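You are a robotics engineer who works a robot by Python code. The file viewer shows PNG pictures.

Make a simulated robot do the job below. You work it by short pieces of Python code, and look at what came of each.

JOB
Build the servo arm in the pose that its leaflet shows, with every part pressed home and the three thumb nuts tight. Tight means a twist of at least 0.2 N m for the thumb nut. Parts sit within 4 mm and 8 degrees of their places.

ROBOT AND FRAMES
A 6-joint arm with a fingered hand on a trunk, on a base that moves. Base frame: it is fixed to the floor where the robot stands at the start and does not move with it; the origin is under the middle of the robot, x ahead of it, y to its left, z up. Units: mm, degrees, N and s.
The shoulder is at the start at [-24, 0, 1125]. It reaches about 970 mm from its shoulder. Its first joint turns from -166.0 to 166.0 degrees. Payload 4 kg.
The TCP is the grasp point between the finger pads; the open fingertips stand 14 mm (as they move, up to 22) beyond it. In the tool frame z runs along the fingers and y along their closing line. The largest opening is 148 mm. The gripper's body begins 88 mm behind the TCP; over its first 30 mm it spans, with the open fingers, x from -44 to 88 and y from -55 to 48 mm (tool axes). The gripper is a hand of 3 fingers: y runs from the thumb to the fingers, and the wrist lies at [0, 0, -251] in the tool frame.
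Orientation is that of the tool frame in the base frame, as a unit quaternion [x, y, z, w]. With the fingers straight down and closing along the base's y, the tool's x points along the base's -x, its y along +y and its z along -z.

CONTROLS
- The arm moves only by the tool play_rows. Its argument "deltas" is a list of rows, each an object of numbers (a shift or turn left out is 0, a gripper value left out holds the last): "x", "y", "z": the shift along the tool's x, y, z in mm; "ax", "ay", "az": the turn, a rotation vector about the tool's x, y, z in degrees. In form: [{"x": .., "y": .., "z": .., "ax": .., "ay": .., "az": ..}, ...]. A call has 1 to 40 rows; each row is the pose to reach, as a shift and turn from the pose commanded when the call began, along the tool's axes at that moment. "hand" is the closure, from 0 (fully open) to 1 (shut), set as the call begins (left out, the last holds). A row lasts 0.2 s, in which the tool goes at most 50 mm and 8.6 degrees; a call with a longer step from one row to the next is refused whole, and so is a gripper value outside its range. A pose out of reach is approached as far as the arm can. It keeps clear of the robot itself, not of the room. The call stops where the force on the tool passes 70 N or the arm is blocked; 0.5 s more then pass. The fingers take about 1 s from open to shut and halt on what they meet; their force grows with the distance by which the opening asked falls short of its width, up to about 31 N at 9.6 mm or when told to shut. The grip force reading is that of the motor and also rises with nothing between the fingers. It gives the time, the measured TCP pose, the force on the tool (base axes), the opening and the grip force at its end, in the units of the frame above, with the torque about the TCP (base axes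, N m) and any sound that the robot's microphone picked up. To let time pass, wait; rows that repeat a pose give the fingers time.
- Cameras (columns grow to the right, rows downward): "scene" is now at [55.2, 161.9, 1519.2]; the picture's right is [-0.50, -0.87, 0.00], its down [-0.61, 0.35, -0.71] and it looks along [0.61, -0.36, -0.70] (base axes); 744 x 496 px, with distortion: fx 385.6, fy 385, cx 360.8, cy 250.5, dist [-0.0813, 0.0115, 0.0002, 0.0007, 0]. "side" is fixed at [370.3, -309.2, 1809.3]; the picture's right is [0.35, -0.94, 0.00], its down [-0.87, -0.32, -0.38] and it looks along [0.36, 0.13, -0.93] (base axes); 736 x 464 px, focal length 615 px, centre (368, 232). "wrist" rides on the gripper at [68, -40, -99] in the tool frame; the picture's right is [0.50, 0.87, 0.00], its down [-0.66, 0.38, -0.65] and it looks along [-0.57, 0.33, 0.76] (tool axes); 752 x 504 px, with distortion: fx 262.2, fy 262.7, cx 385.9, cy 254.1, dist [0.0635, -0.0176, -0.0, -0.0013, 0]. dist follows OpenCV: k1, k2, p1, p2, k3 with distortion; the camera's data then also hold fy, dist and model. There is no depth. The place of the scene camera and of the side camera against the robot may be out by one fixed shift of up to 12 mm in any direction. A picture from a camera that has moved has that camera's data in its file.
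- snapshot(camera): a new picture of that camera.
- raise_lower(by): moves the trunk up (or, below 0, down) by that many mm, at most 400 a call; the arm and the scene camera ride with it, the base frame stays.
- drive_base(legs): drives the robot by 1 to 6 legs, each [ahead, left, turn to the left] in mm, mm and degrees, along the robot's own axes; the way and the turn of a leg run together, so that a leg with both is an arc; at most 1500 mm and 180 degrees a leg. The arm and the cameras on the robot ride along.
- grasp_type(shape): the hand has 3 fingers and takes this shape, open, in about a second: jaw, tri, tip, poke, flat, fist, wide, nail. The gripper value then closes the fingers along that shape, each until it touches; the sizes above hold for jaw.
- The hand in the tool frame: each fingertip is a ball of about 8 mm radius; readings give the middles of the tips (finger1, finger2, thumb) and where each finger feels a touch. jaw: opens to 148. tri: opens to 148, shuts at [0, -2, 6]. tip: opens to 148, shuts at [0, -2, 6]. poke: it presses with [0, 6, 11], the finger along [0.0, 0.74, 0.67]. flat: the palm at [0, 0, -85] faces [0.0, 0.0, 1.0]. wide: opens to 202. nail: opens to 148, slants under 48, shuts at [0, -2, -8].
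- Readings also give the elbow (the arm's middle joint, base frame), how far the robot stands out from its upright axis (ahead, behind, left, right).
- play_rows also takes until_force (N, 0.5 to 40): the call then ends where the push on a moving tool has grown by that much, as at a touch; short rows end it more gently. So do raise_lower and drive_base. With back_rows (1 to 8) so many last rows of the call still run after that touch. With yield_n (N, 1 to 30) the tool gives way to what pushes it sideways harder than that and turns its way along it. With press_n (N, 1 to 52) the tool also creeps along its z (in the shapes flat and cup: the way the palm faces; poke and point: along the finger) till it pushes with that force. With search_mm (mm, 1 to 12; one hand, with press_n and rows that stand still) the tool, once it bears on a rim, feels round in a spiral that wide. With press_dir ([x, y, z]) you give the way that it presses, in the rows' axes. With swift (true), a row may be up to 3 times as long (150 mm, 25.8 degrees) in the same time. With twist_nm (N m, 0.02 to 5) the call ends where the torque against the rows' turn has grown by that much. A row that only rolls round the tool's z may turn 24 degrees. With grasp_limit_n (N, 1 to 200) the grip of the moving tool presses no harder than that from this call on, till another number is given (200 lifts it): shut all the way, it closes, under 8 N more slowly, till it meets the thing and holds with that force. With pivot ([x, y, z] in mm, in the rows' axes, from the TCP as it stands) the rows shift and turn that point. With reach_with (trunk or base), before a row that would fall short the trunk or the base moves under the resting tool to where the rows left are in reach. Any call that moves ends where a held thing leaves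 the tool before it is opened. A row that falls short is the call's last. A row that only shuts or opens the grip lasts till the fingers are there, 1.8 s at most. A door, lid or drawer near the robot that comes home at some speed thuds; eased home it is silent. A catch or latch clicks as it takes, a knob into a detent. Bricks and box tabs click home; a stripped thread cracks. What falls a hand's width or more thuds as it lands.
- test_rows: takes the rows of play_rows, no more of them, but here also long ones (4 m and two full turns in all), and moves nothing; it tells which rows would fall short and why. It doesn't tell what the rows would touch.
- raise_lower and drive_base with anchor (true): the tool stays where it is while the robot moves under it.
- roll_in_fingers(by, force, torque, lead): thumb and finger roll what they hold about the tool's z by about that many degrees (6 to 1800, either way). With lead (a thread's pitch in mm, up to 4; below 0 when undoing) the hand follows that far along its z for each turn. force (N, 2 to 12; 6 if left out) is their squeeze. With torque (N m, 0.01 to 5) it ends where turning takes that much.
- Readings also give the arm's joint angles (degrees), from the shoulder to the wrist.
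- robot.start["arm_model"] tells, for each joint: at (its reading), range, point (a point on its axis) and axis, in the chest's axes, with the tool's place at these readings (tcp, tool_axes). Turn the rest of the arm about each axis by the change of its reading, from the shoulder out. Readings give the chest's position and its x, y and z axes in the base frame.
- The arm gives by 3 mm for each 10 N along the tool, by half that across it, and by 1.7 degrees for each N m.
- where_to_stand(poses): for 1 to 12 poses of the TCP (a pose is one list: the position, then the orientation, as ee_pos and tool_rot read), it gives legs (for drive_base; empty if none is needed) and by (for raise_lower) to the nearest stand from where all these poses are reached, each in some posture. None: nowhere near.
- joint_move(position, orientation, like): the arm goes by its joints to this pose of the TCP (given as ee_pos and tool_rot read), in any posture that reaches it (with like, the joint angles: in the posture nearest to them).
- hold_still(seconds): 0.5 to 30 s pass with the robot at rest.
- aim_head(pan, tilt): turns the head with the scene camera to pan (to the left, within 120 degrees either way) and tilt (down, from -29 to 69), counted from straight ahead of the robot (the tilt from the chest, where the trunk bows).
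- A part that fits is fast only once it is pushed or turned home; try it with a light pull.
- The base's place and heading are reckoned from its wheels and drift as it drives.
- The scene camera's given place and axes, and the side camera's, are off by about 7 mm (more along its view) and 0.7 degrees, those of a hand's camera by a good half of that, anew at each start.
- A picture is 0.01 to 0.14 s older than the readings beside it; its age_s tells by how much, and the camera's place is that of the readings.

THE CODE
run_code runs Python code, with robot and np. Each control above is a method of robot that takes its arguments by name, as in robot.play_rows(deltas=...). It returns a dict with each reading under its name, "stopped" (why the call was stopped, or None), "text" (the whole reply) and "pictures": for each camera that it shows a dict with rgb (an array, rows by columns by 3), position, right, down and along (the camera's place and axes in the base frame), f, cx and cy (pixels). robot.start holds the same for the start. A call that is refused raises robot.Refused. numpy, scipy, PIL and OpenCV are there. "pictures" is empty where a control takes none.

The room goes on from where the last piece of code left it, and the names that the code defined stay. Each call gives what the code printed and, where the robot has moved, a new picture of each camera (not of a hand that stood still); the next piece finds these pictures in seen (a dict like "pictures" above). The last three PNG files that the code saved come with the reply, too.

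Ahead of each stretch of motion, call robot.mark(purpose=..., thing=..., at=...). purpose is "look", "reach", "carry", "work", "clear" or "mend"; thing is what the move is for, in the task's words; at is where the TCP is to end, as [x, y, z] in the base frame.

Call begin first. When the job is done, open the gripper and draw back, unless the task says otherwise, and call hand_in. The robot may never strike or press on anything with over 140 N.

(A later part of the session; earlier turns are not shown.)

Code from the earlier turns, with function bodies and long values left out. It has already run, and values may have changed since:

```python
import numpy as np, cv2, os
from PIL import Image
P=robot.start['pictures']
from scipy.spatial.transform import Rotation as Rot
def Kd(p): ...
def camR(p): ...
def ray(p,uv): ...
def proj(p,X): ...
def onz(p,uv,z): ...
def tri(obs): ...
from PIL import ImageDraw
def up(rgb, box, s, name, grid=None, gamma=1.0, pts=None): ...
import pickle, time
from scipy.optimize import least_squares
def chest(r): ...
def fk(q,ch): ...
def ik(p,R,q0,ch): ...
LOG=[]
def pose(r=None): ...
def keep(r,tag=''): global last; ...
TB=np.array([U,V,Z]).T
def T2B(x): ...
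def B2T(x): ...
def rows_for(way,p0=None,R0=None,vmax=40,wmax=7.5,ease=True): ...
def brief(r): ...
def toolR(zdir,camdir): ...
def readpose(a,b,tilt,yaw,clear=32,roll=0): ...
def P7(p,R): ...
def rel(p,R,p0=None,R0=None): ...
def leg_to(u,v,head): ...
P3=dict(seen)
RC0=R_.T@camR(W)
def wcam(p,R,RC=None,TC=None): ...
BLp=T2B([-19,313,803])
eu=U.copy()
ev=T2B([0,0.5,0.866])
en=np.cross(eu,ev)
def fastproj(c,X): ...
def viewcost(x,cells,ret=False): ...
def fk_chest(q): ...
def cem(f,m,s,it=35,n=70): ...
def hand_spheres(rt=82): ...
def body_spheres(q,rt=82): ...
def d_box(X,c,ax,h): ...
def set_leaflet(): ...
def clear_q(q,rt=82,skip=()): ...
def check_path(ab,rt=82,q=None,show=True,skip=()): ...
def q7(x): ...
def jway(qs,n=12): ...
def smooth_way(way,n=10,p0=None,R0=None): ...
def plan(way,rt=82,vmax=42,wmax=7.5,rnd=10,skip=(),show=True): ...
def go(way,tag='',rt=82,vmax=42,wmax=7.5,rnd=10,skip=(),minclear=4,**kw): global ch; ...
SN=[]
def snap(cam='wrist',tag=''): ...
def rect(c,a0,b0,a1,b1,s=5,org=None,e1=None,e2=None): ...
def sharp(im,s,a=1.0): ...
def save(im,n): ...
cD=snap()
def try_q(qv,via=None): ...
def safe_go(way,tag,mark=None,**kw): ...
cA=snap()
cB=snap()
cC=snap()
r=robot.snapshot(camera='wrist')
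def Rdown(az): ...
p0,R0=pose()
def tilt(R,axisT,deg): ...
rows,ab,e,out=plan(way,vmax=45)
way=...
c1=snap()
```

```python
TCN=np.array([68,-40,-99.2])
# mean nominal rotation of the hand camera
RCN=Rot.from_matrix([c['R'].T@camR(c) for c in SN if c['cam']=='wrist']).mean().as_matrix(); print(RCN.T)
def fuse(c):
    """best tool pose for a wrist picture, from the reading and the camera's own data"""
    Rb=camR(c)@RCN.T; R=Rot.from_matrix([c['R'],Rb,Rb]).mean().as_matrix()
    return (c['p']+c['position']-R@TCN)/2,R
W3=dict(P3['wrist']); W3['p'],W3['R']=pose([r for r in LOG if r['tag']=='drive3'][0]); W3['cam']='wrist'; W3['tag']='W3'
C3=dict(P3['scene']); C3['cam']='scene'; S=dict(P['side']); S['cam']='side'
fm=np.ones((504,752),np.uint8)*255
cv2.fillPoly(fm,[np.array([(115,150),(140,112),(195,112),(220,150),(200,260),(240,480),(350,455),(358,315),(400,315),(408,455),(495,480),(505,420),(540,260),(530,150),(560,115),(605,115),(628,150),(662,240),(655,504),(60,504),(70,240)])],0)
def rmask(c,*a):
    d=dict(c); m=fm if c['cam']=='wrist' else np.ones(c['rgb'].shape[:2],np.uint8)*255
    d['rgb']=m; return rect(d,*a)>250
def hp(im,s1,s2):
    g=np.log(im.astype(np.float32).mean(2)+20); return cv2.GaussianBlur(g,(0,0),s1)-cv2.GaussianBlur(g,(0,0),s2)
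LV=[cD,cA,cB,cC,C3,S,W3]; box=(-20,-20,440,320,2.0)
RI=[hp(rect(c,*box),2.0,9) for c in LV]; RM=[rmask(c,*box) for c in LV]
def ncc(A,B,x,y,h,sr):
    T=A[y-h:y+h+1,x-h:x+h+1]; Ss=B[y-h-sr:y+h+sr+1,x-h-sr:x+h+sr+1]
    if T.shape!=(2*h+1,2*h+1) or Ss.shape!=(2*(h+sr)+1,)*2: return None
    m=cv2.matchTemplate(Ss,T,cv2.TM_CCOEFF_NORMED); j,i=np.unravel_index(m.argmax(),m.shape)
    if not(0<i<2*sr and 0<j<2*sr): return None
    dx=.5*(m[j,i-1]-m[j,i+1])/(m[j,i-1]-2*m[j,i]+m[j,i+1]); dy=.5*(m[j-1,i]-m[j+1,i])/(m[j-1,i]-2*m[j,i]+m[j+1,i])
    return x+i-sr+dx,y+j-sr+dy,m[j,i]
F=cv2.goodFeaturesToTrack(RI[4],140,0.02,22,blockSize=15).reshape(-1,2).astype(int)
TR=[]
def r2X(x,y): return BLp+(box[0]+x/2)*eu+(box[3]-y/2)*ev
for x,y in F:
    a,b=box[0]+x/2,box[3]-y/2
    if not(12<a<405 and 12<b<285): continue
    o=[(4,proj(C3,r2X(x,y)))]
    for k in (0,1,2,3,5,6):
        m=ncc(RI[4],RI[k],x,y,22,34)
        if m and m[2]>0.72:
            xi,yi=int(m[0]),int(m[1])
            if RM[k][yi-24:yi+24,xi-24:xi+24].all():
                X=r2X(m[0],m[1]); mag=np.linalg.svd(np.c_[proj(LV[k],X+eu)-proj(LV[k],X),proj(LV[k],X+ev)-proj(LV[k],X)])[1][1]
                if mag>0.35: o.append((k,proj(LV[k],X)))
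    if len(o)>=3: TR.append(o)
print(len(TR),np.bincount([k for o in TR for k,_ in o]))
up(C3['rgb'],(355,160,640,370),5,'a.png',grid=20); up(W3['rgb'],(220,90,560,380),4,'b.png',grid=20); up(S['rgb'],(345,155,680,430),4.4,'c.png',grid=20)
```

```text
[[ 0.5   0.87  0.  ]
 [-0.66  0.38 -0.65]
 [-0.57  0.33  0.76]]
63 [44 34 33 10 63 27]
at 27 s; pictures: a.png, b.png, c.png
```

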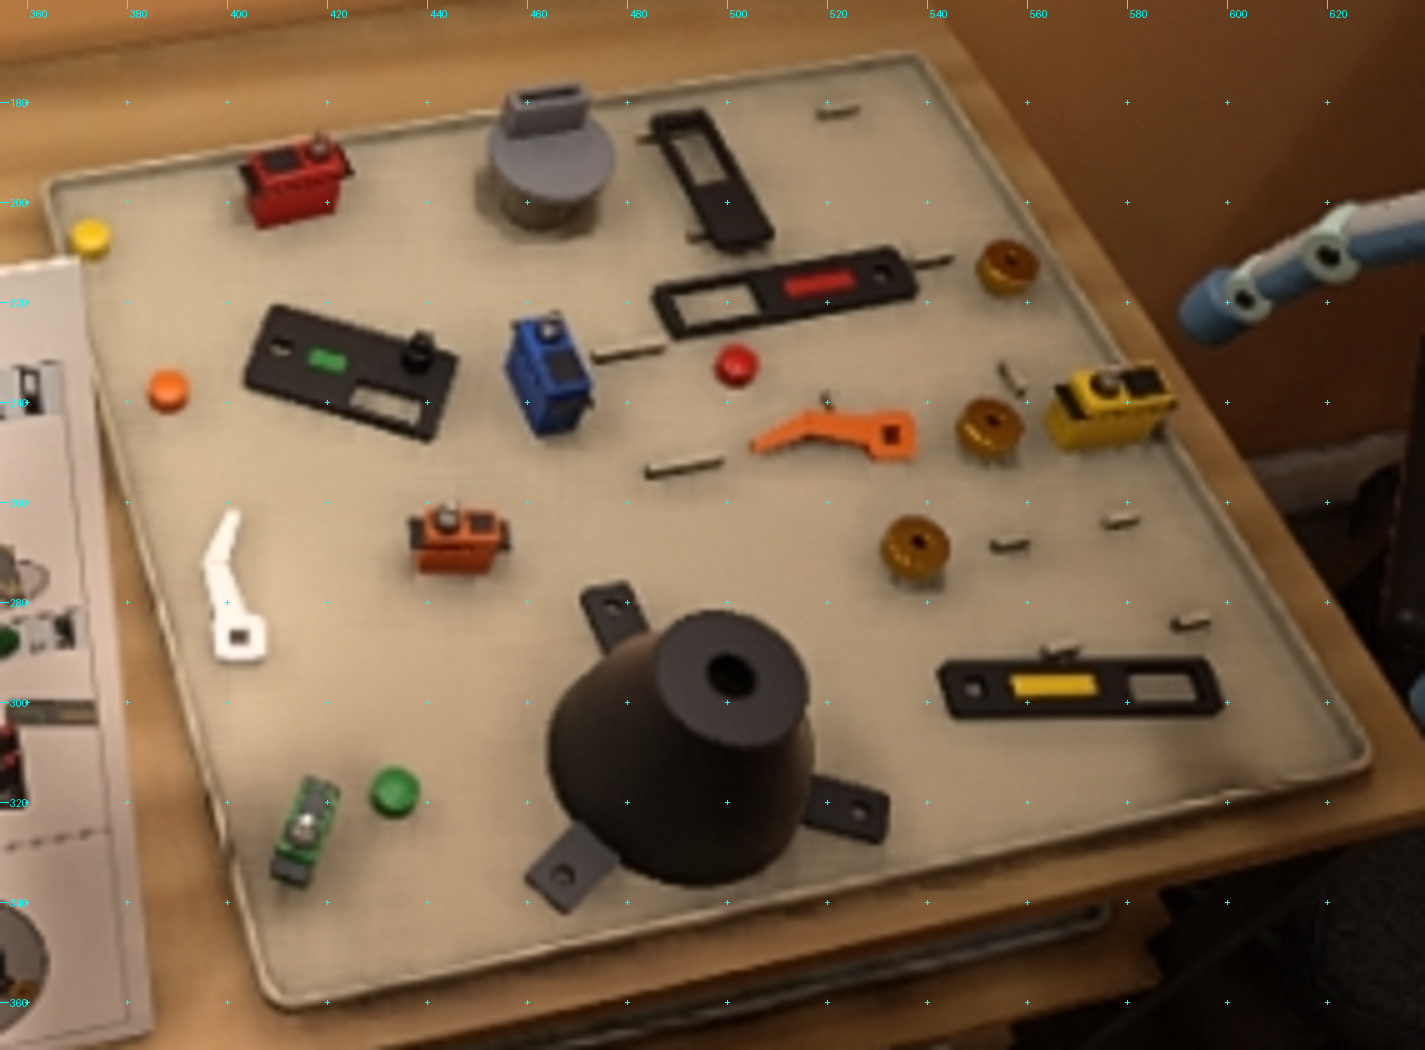

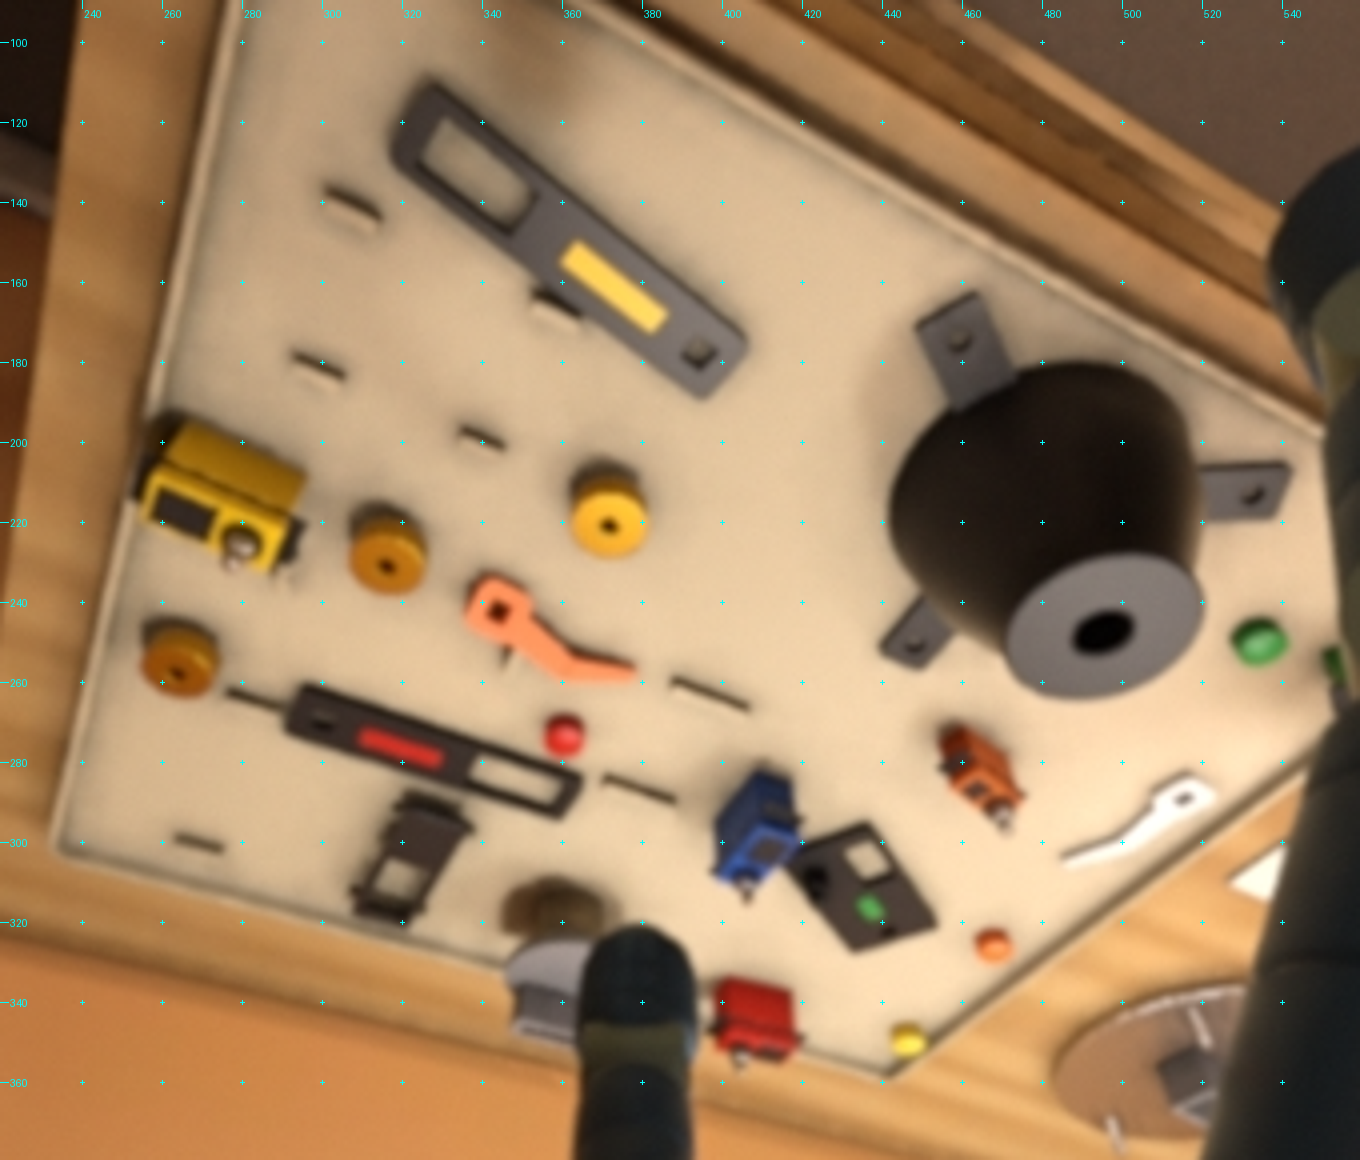

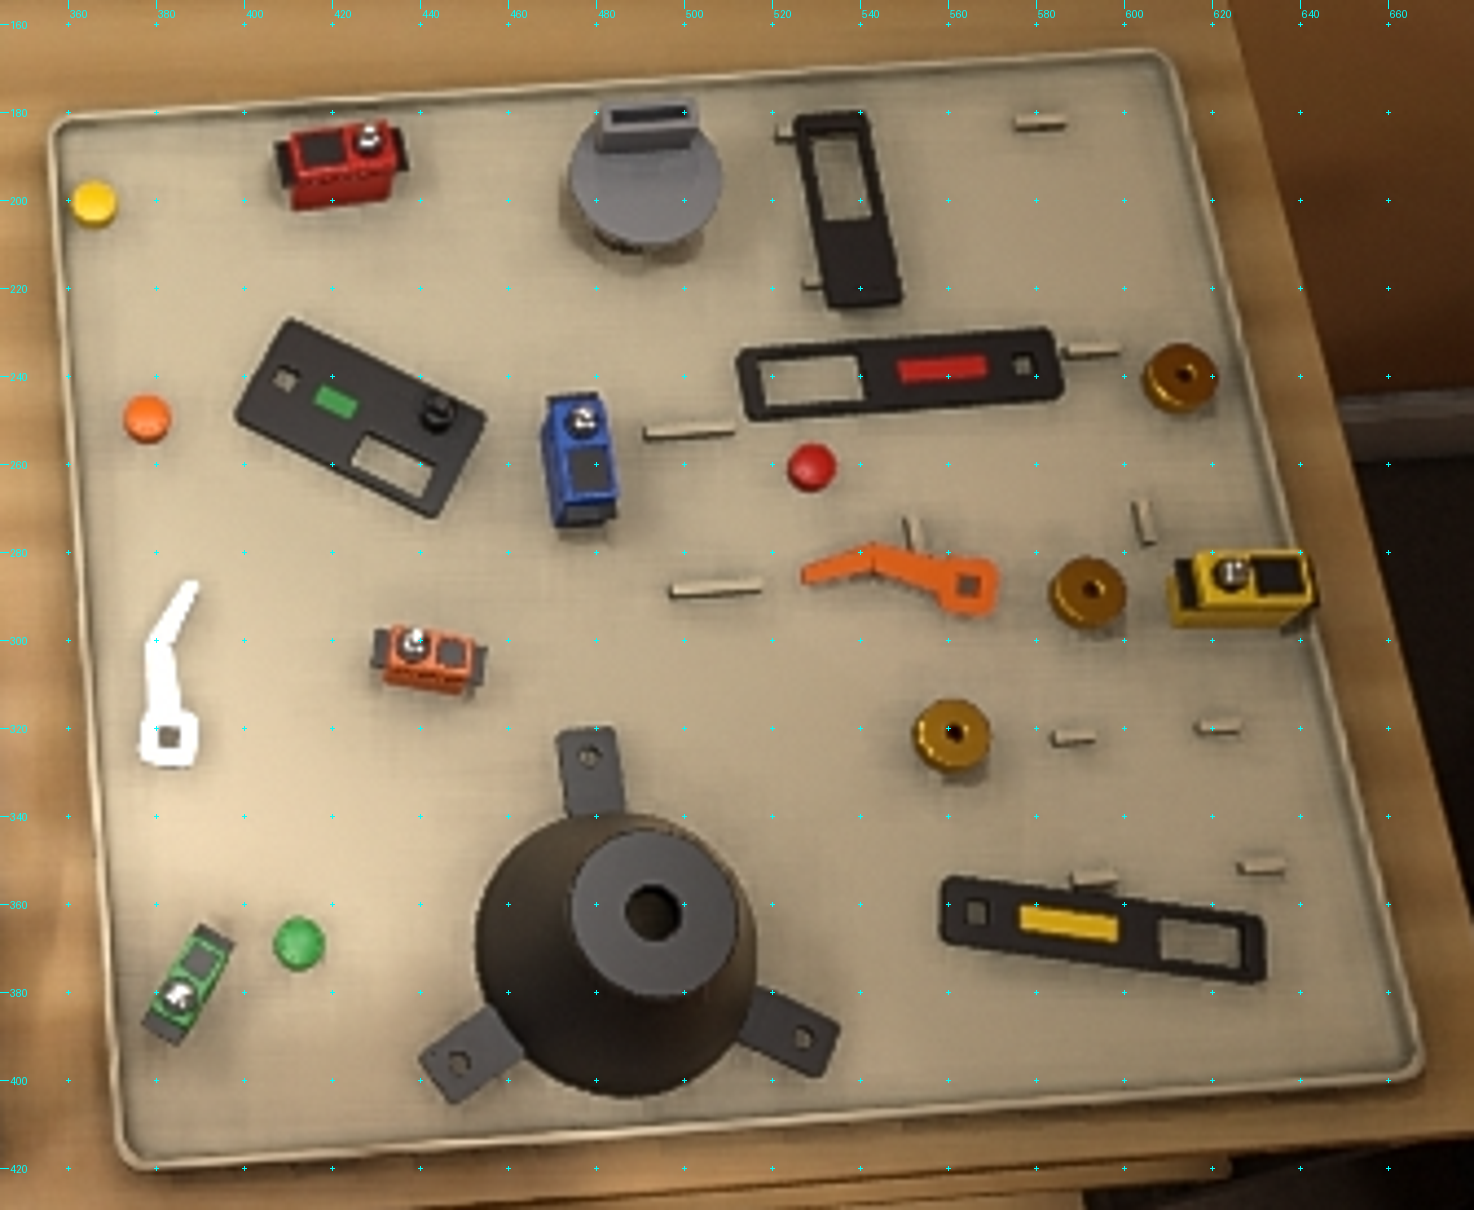

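```python
from scipy.sparse import lil_matrix
c1['cam']='wrist'
TRACKS=[[(LV[k],uv,0.6 if LV[k]['cam']=='wrist' else 0.4) for k,uv in o] for o in TR]; NLEAF=len(TRACKS)
NAMED={'ycap':[(C3,(372.5,207.1)),(W3,(446.8,349.8)),(S,(366.1,200.9)),(c1,(172,107))],
'ocap':[(C3,(388.1,237.7)),(W3,(468,326)),(S,(377.9,249.7))],
'gcap':[(C3,(433.5,317.9)),(W3,(534.3,250)),(S,(412.5,369))],
'rcap':[(C3,(501.7,232.5)),(W3,(360.8,273.5)),(S,(529,260.6))],
'conetop':[(C3,(500.7,294.5)),(W3,(495.3,247.8)),(S,(493.1,361.8))],
'nut1':[(C3,(556.7,211.5)),(W3,(264,257.8)),(S,(613.6,239.7))],
'nut2':[(C3,(553.1,243.5)),(W3,(316.3,231)),(S,(592.9,288.4))],
'nut3':[(C3,(538.3,267.7)),(W3,(371.8,221)),(S,(561.5,320.9))],
'ofin':[(C3,(532.9,246.3)),(W3,(344,242.3)),(S,(564.7,287.7))],
'wfin':[(C3,(402.3,286.9)),(W3,(515.8,289.3)),(S,(382.9,322))],
'ystripe':[(C3,(565.1,296.7)),(W3,(373,161.3)),(S,(587.5,364.5))],
'rstripe':[(C3,(518.3,216.1)),(W3,(319.5,276.5)),(S,(558.8,238.4))],
'gstripe':[(C3,(419.9,231.5)),(W3,(437,316.5)),(S,(420.9,245.9))],
'footFL':[(C3,(467.1,334.5)),(W3,(532.8,213)),(S,(448.8,395.9))],
'footR':[(C3,(526.3,321.7)),(W3,(459.8,175)),(S,(527,390.4))],
'footB':[(C3,(476.7,280.7)),(W3,(448.3,250.5)),(S,(478.6,326.3))],
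'studB':[(c1,(345.5,205.2)),(S,(272.8,194.3))],'studFL':[(c1,(460.6,146.6)),(S,(227.8,247.1))],'studFR':[(c1,(333.2,51.2)),(S,(300.6,251.9))],
'pFR':[(c1,(353.5,110.1)),(S,(285.5,237.2))],'pFL':[(c1,(398.9,140.1)),(S,(258.2,235.5))],'pBL':[(c1,(385.8,168.6)),(S,(260.2,221.7))],'pBR':[(c1,(341.8,138.9)),(S,(286.7,223.2))]}
# dark screw heads on the two near fingers (mirror images of each other)
def blob(img,uv,rad,thr):
    g=img.astype(float).mean(2); y,x=np.mgrid[:g.shape[0],:g.shape[1]]
    m=((x-uv[0])/rad[0])**2+((y-uv[1])/rad[1])**2<1
    mm=(m&(g<thr)).astype(np.uint8); cs,_=cv2.findContours(mm,0,1); h=cv2.convexHull(max(cs,key=len)); M=cv2.moments(h)
    return np.array([M['m10']/M['m00'],M['m01']/M['m00']])
SYM=[(blob(c1['rgb'],(161,158),(19,10),70),blob(c1['rgb'],(580,161),(19,10),70)),(blob(c1['rgb'],(135,236),(36,18),70),blob(c1['rgb'],(600,238),(26,15),70))]
print(SYM)
CAL=dict(wrist=np.zeros(6),side=np.zeros(6),scene=np.zeros(6))
def pmodel(c,Xc):
    K,d=Kd(c); x=Xc[:,0]/Xc[:,2];y=Xc[:,1]/Xc[:,2]; r2=x*x+y*y; k=1+d[0]*r2+d[1]*r2**2
    return np.c_[(x*k+2*d[2]*x*y+d[3]*(r2+2*x*x))*K[0,0]+K[0,2],(y*k+d[2]*(r2+2*y*y)+2*d[3]*x*y)*K[1,1]+K[1,2]]
def rv(a): return Rot.from_rotvec(np.radians(a)).as_matrix()
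def handeye(k=None):
    k=CAL['wrist'] if k is None else k
    return TCN+RCN@k[:3],RCN@rv(k[3:])
def campose(c,k=None,dv=None):
    k=CAL[c['cam']] if k is None else k
    if c['cam']=='wrist':
        if 'pf' not in c: c['pf'],c['Rf']=fuse(c)
        dv=c.get('dv',np.zeros(6)) if dv is None else dv
        p=c['pf']+dv[:3];R=rv(dv[3:])@c['Rf']; t,Rc=handeye(k); return p+R@t,R@Rc
    R=camR(c); return c['position']+R@k[:3],R@rv(k[3:])
def cal(c):
    t,R=campose(c); d=dict(c); d.update(position=t,right=R[:,0],down=R[:,1],along=R[:,2]); return d
NM=np.array([0.5,0.866,0]); MIR=np.eye(3)-2*np.outer(NM,NM)
def bundle(extra=None):
    tracks=TRACKS+[[(o[0],o[1],o[2] if len(o)>2 else 0.5) for o in v] for v in NAMED.values()]
    views=[]; 
    for t in tracks:
        for c,_,_ in t:
            if not any(c is v for v in views): views.append(c)
    vi=lambda c:[i for i,v in enumerate(views) if v is c][0]
    O=[[] for v in views]
    for j,t in enumerate(tracks):
        for c,uv,s in t: O[vi(c)].append((j,uv[0],uv[1],s))
    O=[np.array(o) for o in O]
    X0=np.array([tri([(cal(c),uv) for c,uv,_ in t])[0] for t in tracks]); nv=len(views)
    x0=np.r_[CAL['wrist'],CAL['side'],CAL['scene'],np.zeros(6*nv),[80,30,-20,70,25,-45],X0.ravel()]
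    off={'wrist':0,'side':6,'scene':12}; o2=18+6*nv
    def f(x):
        X=x[o2+6:].reshape(-1,3); res=[]
        for i,c in enumerate(views):
            t,R=campose(c,x[off[c['cam']]:][:6],x[18+6*i:][:6]); o=O[i]
            e=((pmodel(c,(X[o[:,0].astype(int)]-t)@R)-o[:,1:3])/o[:,3:4]).ravel()
            res.append(e/(1+(e/2.5)**2)**.25)
        t,R=handeye(x[:6])
        for i,(a,b) in enumerate(SYM):
            Pt=x[o2+3*i:][:3]; res.append((pmodel(c1,(np.array([Pt,MIR@Pt])-t)@R)-np.array([b,a])).ravel()/0.7)
        res+= [x[:6]/[3,3,3,.3,.3,.3],x[6:12]/[12,12,12,.8,.8,.8],x[12:18]/[8,8,8,.6,.6,.6],(x[18:o2].reshape(-1,6)/[.4,.4,.4,.07,.07,.07]).ravel()]
        if extra: res.append(extra(x[:6],dict(zip(NAMED,X[len(TRACKS):]))))
        return np.concatenate(res)
    s=least_squares(f,x0,x_scale='jac',max_nfev=12)
    for k,o in off.items(): CAL[k]=s.x[o:o+6]
    for i,c in enumerate(views):
        if c['cam']=='wrist': c['dv']=s.x[18+6*i:][:6]
    cov=np.linalg.inv(s.jac.T@s.jac); sd=np.sqrt(np.diag(cov))
    for k,o in off.items(): print(k,CAL[k],'+-',sd[o:o+6])
    print('rms',np.sqrt(np.mean(s.fun**2)))
    X=s.x[o2+6:].reshape(-1,3)
    return X[:len(TRACKS)],dict(zip(NAMED,X[len(TRACKS):]))
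t0=time.time(); XL,XN=bundle(); print(time.time()-t0)
for k,v in XN.items(): print(k,B2T(v))
m=XL.mean(0); nrm=np.linalg.svd(XL-m)[2][2]; print(B2T(m),B2T(nrm),((XL-m)@nrm).std(),(m-BLp)@en)
```

```text
[(array([161.32, 158.22]), array([579.58, 161.52])), (array([138.68, 235.42]), array([599.69, 238.35]))]
wrist [ 3.52 -0.29 -1.08 -0.02  0.29 -0.22] +- [1.53 1.06 2.55 0.13 0.12 0.08]
side [-1.86 -1.19  4.92  0.63  0.06 -0.06] +- [2.7  3.66 2.61 0.2  0.14 0.08]
scene [ 6.95 -1.68  2.02 -0.14  0.26  0.53] +- [2.34 2.56 2.32 0.17 0.13 0.08]
rms 0.2427757245201953
6.51854133605957
ycap [470.01 686.96 812.72]
ocap [483.49 592.65 810.88]
gcap [521.66 383.78 811.04]
rcap [741.13 552.26 811.21]
conetop [637.04 372.64 880.88]
nut1 [889.7  574.69 823.76]
nut2 [834.6  490.75 823.78]
nut3 [771.78 440.15 823.42]
ofin [791.17 498.14 815.95]
wfin [480.72 463.89 811.61]
ystripe [803.25 369.11 811.18]
rstripe [800.77 589.44 811.48]
gstripe [558.51 593.92 811.49]
footFL [574.36 337.02 810.03]
footR [698.8  336.2  810.79]
footB [637.65 445.13 809.49]
studB [308.52 690.68 858.25]
studFL [228.44 608.9  830.51]
studFR [351.81 589.56 835.  ]
pFR [326.9  618.88 833.86]
pFL [282.96 624.4  835.59]
pBL [279.92 660.98 812.61]
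pBR [329.27 643.84 834.87]
[150.71 379.25 919.89] [ 0.01  0.87 -0.5 ] 0.1838731655948822 1.0758187895459543
at 27 s; pictures: none, as the robot has not moved
```

```python
cc=cal(c1)
Q=B2T(onz(cc,[(353.5,110.1),(398.9,140.1),(385.8,168.6),(341.8,138.9)],833)); print(Q,Q.mean(0))
Qs=B2T(onz(cal(S),[(285.5,237.2),(258.2,235.5),(260.2,221.7),(286.7,223.2)],833)); print(Qs,Qs.mean(0))
print(B2T(onz(cc,[(345.5,205.2),(460.6,146.6),(333.2,51.2)],831)))
pc=(Q.mean(0)+Qs.mean(0))/2
r=safe_go([(T2B([pc[0],pc[1],880]),Rdown(262))],'plate2',('reach','the base plate'),hand=0.45,minclear=18)
print(r['fingertips'])
c2=snap()
up(c2['rgb'],(220,60,560,400),4,'a.png',grid=20)
```

```text
[[326.95 619.12 833.  ]
 [282.83 625.08 833.  ]
 [283.23 653.17 833.  ]
 [329.22 644.39 833.  ]] [305.56 635.44 833.  ]
[[326.62 619.1  833.  ]
 [280.09 625.85 833.  ]
 [283.75 651.49 833.  ]
 [329.35 645.13 833.  ]] [304.95 635.39 833.  ]
[[306.14 707.38 831.  ]
 [228.81 608.69 831.  ]
 [352.29 590.09 831.  ]]
rows 4 ikerr 0.0 maxdq 3.4 qend [-21.  53.   0.  61.  -3.  59. -63.] {'leaflet': (67, 19, 0), 'table': (65, 9, 3), 'wall': (114, 8, 3), 'cone': (275, 14, 3)}
t 28.4 stop: None | pos [706.   -9.6 880.3] T [306.53 636.06 880.3 ] F [0.5, -0.2, -0.2] M [0.02, 0.01, 0.04] open 92.3 grip 6.8 q [-21.1, 53.1, 0.0, 61.2, -3.7, 58.6, -62.5]
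   err [1.27 0.64 0.3 ] [-0.31 -0.28 -0.16]
[[43.3, 24.8, 6.3], [-42.9, 24.8, 6.0], [-0.1, -53.8, 5.8]]
at 28 s; pictures: scene, wrist, side, a.png
```

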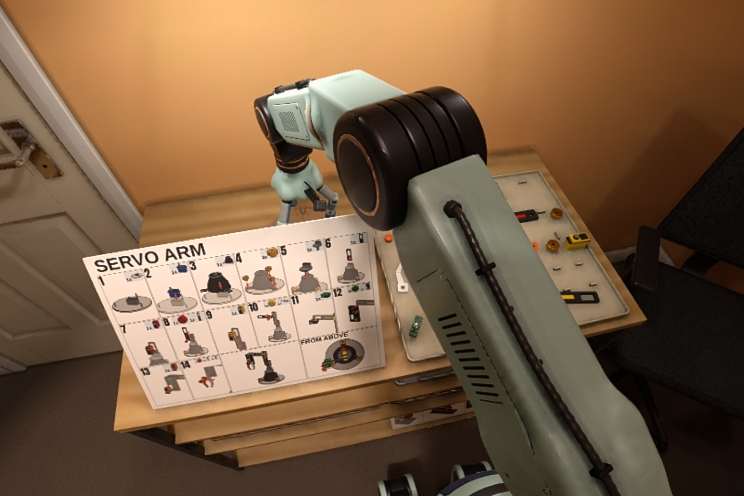

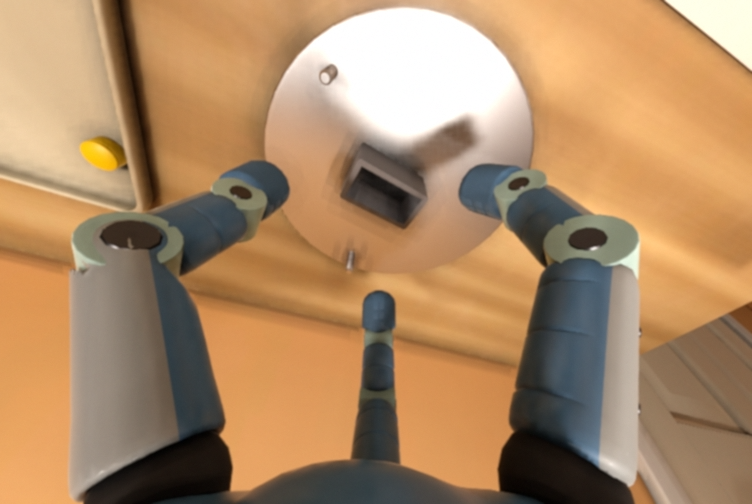

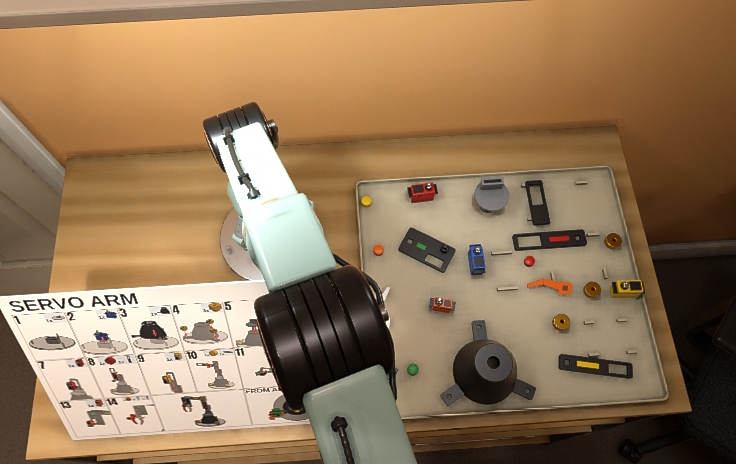

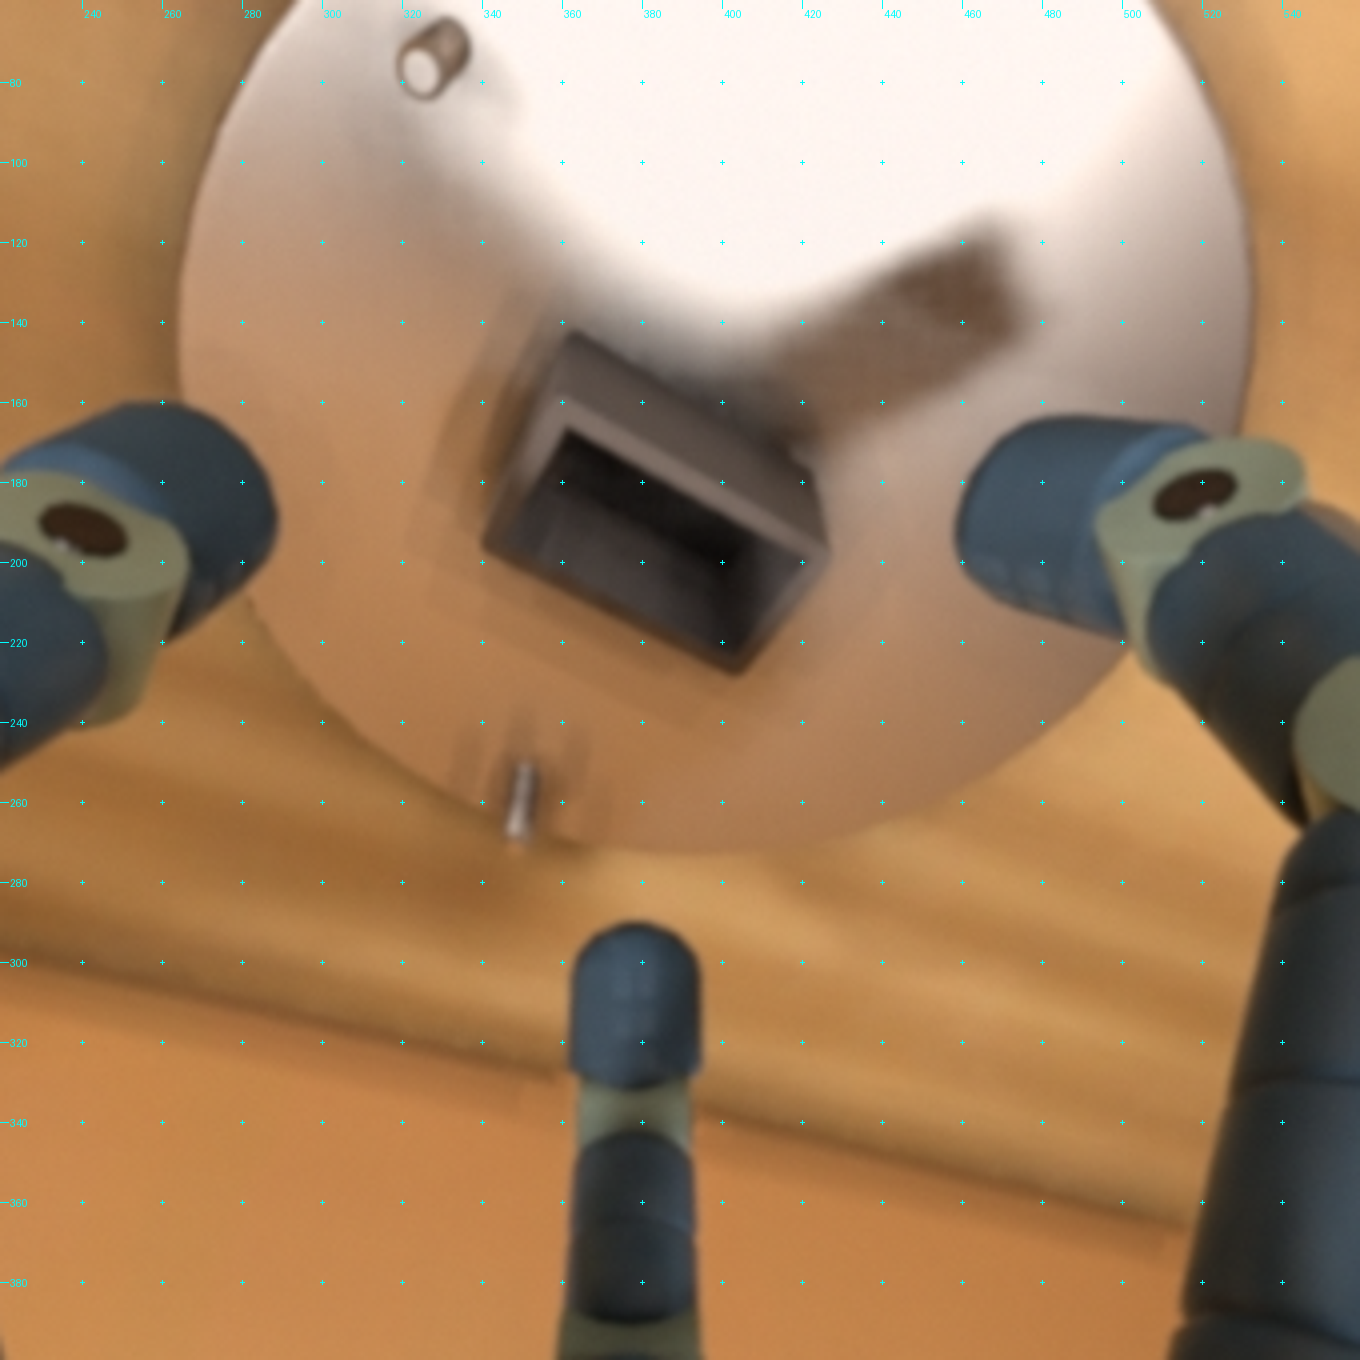

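```python
from scipy.ndimage import map_coordinates
def cproj(c,X):
    return pmodel(c,(np.asarray(X,float).reshape(-1,3)-c['position'])@np.array([c['right'],c['down'],c['along']]).T)
def seg(a,b,n=None,trim=0.12):
    a=np.array(a,float);b=np.array(b,float); n=n or max(4,int(np.linalg.norm(b-a)/2))
    return a+(b-a)*np.linspace(trim,1-trim,n)[:,None]
def arc(c,r,a0=0,a1=360,n=48,e1=(1,0,0),e2=(0,1,0)):
    t=np.radians(np.linspace(a0,a1,n)); return np.array(c,float)+r*(np.cos(t)[:,None]*np.array(e1)+np.sin(t)[:,None]*np.array(e2))
def rectl(x0,x1,y0,y1,z,n=8,trim=0.12):
    P_=[(x0,y0,z),(x1,y0,z),(x1,y1,z),(x0,y1,z)]; return [seg(P_[i],P_[(i+1)%4],n,trim) for i in range(4)]
def Rz(a): return rv([0,0,a])
def edgefit(model,x0,views,sig=None,srs=(5,3,2),masks=None,verbose=True,minc=4):
    """model(x,i)-> list of 3D polylines (base frame) seen in view i"""
    x0=np.array(x0,float); x=x0.copy(); ims=[cv2.GaussianBlur(np.sqrt(v['rgb'].astype(np.float32)/255)*255,(0,0),0.6) for v in views]
    sig=np.full(len(x),20.) if sig is None else np.array(sig,float)
    for sr in srs:
        D=[]
        for i,v in enumerate(views):
            L=[cproj(v,l) for l in model(x,i)]
            uv=np.concatenate(L); tg=np.concatenate([np.gradient(l,axis=0) for l in L]); nr=np.c_[-tg[:,1],tg[:,0]]; nr/=np.linalg.norm(nr,axis=1)[:,None]+1e-9
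            s=np.arange(-sr-.5,sr+.51,.25); pts=uv[:,None]+s[None,:,None]*nr[:,None]
            pr=np.stack([map_coordinates(ims[i][...,k],[pts[...,1],pts[...,0]],order=3,mode='nearest',prefilter=False) for k in range(3)],-1)
            g=np.linalg.norm(pr[:,4:]-pr[:,:-4],axis=-1); s2=s[2:-2]; j=(g*np.exp(-.5*(s2/(1.5*sr))**2)).argmax(1); ii=np.arange(len(j))
            ok=(j>0)&(j<len(s2)-1)&(g[ii,j]>minc)&(uv[:,0]>3)&(uv[:,1]>3)&(uv[:,0]<v['rgb'].shape[1]-3)&(uv[:,1]<v['rgb'].shape[0]-3)
            jj=np.clip(j,1,len(s2)-2); den=g[ii,jj-1]-2*g[ii,jj]+g[ii,jj+1]; d=s2[jj]+.25*np.clip(.5*(g[ii,jj-1]-g[ii,jj+1])/np.where(np.abs(den)<1e-9,-1,den),-1,1)
            if masks and masks[i] is not None: ok&=masks[i][np.clip(uv[:,1].astype(int),0,masks[i].shape[0]-1),np.clip(uv[:,0].astype(int),0,masks[i].shape[1]-1)]>0
            D.append((uv+d[:,None]*nr,nr,ok))
        def f(x):
            r_=[]
            for i,v in enumerate(views):
                uv=cproj(v,np.concatenate(model(x,i))); t,nr,ok=D[i]; e=((uv-t)*nr).sum(1)[ok]/0.5; r_.append(e/(1+(e/1.5)**2)**.4)
            return np.concatenate(r_+[(x-x0)/sig])
        s_=least_squares(f,x,max_nfev=25); x=s_.x
    if verbose:
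        print('fit',x,'\n  +-',np.sqrt(np.diag(np.linalg.inv(s_.jac.T@s_.jac))),'rms px',round(.5*np.sqrt(np.mean(s_.fun**2)),2),'n',[(int(d[2].sum()),len(d[2])) for d in D])
    return x
def overlay(v,lines,name=None,s=None,pad=14,gamma=1.0,box=None,col=(0,255,0),size=900):
    L=[cproj(v,l) for l in lines]; A=np.concatenate(L)
    if box is None: box=(A[:,0].min()-pad,A[:,1].min()-pad,A[:,0].max()+pad,A[:,1].max()+pad)
    box=[max(0,int(box[0])),max(0,int(box[1])),min(v['rgb'].shape[1],int(box[2])),min(v['rgb'].shape[0],int(box[3]))]
    s=s or max(1,int(size/max(box[2]-box[0],box[3]-box[1])))
    im=up(v['rgb'],box,s,None,gamma=gamma,grid=20); d=ImageDraw.Draw(im)
    for l in L:
        q=[((u-box[0]+.5)*s,(w-box[1]+.5)*s) for u,w in l]
        if len(q)>1: d.line(q,fill=col)
        else: d.ellipse([q[0][0]-2,q[0][1]-2,q[0][0]+2,q[0][1]+2],outline=col)
    if name: im.save(name)
    return im
def hcat(ims,name):
    W_=sum(i.width for i in ims);H=max(i.height for i in ims); o=Image.new('RGB',(W_,H)); x=0
    for i in ims: o.paste(i,(x,0)); x+=i.width
    o.save(name)
def place(lines,o,R): return [o+np.asarray(l)@R.T for l in lines]
def plate_m(x,i):
    u,v,z,yaw,rad,h,L_,W_,off=x
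    ls=[arc((0,0,0),rad,n=90)]+rectl(off-L_/2,off+L_/2,-W_/2,W_/2,h,10)
    return place(ls,T2B([u,v,z]),TB@Rz(yaw))
vs=[cal(c1),cal(c2),cal(S)]
x=edgefit(plate_m,[295,636,811,-8,85,22,47,26,10],vs)
XP=x
hcat([overlay(v,plate_m(x,0),size=640) for v in vs[:2]],'a.png')
for k,o in dict(FR=[(vs[0],(333.2,51.2)),(vs[1],(324.5,77.5)),(vs[2],(300.6,251.9))],B=[(vs[0],(345.5,205.2)),(vs[1],(348.5,269.5)),(vs[2],(272.8,194.3))]).items():
    X,rr=tri(o); print(k,B2T(X),rr,Rz(-x[3])@(B2T(X)-x[:3]))
```

```text
fit [296.17 635.07 812.04  -8.01  86.06  26.17  43.98  27.41  11.37] 
  +- [0.07 0.12 0.31 0.29 0.13 0.25 0.15 0.14 0.09] rms px 0.41 n [(125, 130), (113, 130), (116, 130)]
FR [351.93 589.46 835.73] [array([-0.2, -0.2]), array([ 1.1, -0.3]), array([ 0.2, -0.2])] [ 61.57 -37.39  23.7 ]
B [306.93 702.18 836.69] [array([ 0.2, -1.5]), array([0.4, 0.5]), array([ 0. , -0.7])] [ 1.3  67.96 24.66]
at 28 s; pictures: a.png
```

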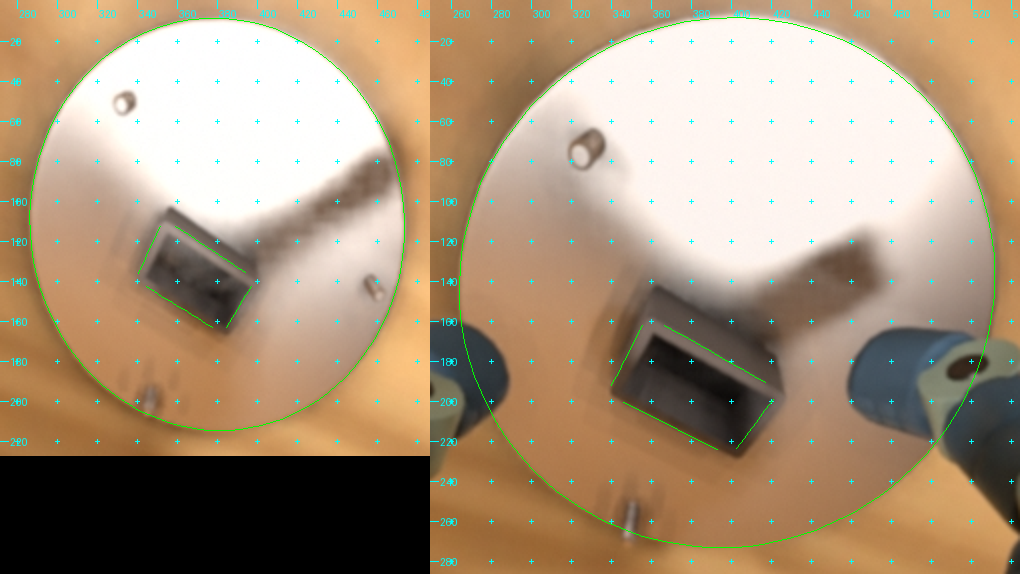

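```python
def still(n=1,**kw):
    r=keep(robot.play_rows(deltas=[{'x':0}]*n,**kw),'still'); return r
def extra(r):
    print({k:v for k,v in r.items() if k not in ('pictures','text','stopped','time_s','ee_pos','tool_rot','wrist_force','torque','opening','grip_force','joint angles','elbow','trunk travel left (down, up)','robot x, y, heading','stands out','chest position','chest axes','head pan, tilt','tag','stops so far','shape',"joints allow a turn about the tool's z of")})
    for l in r['text'].split('\n'):
        if ':' not in l or l.split(':')[0] not in r: print('   >',l)
g=T2B(np.r_[XP[:2],832]+Rz(-8)@[15,0,0])
safe_go([(g,Rdown(262))],'plate3',('reach','the base plate'),hand=0.62,vmax=25,rt=40,minclear=5)
r=still(1,hand=1.0); brief(r); extra(r)
c3=snap()
```

```text
rows 3 ikerr 0.0 maxdq 2.4 qend [-20.  57.   0.  62.  -3.  54. -63.] {'leaflet': (56, 23, 2), 'table': (17, 14, 2), 'wall': (137, 7, 0), 'cone': (263, 19, 2)}
t 29.5 stop: None | pos [705.  -14.3 831.8] T [310.37 633.17 831.8 ] F [0.8, 0.4, 0.1] M [-0.01, 0.0, 0.01] open 56.4 grip 0.1 q [-20.5, 56.6, 0.0, 62.6, -3.2, 53.4, -63.7]
   err [-0.66  0.19 -0.2 ] [ 0.15 -0.21  0.54]
t 31.2 stop: None | pos [705.2 -16.1 831.1] T [312.08 632.59 831.1 ] F [1.0, -3.4, 0.6] M [-0.05, 0.02, 0.0] open 30.0 grip 30.6 q [-20.5, 56.6, 0.0, 62.7, -3.3, 53.4, -63.7]
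{'mean force': [0.1, -0.49, 0.1], 'fingertips': [[19.0, 9.2, 5.0], [-18.0, 9.8, 5.0], [0.5, -20.8, 5.3]], 'touch': [[14.2, 9.2, 5.0], [-13.5, 8.9, 4.5], [-0.2, -16.2, 5.0]]}
at 31 s; pictures: scene, wrist, side
```

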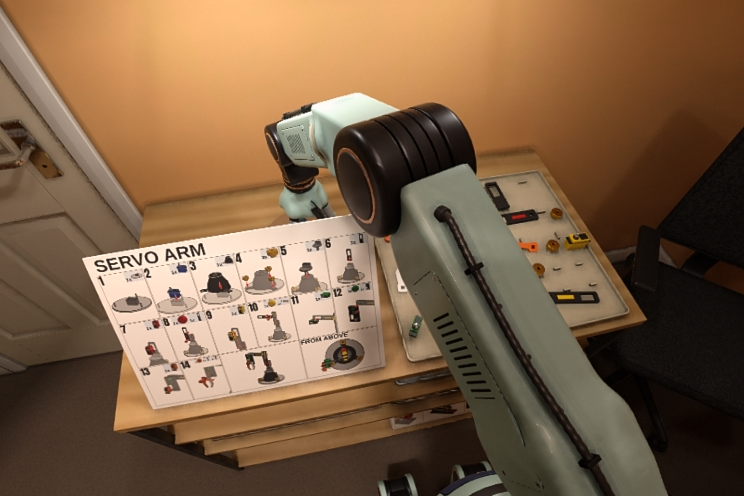

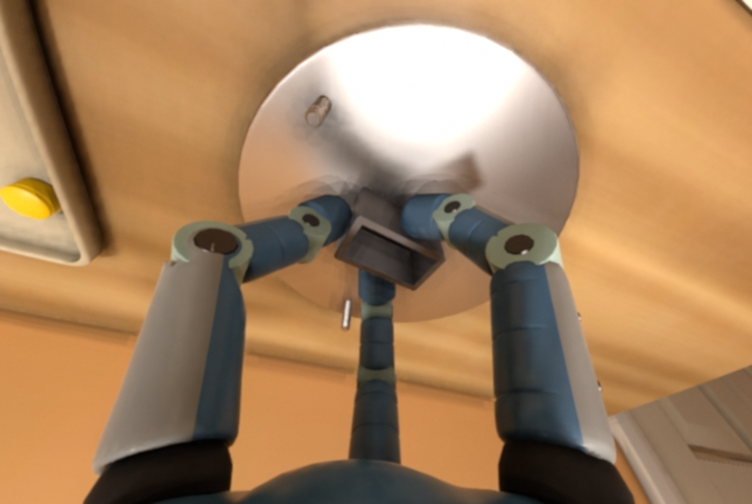

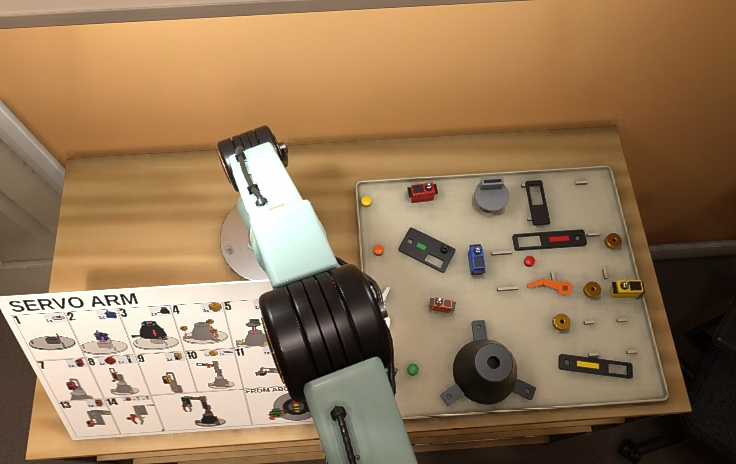

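```python
robot.mark(purpose='carry',thing='the base plate',at=[float(x) for x in pose()[0]+[0,0,9]])
r=keep(robot.play_rows(deltas=[{'z':-2},{'z':-4},{'z':-6},{'z':-8},{'z':-10},{'z':-10},{'z':-10}],until_force=20),'lift'); brief(r); extra(r)
c4=snap()
hcat([up(c['rgb'],(220,0,600,340),2,None) for c in (c3,c4)],'a.png')
```

```text
t 33.7 stop: None | pos [705.7 -14.4 842.1] T [310.75 633.76 842.1 ] F [-0.7, 1.4, -13.2] M [-0.03, 0.0, -0.02] open 29.2 grip 30.5 q [-20.5, 55.4, 0.0, 63.1, -3.3, 54.1, -63.6]
{'mean force': [-0.05, 0.49, -11.92], 'fingertips': [[18.6, 9.0, 4.6], [-18.5, 8.6, 3.6], [-0.1, -16.1, 3.1]], 'touch': [[14.8, 8.8, 5.2], [-13.3, 9.3, 4.1], [-0.3, -12.1, 2.9]]}
at 34 s; pictures: scene, wrist, side, a.png
```

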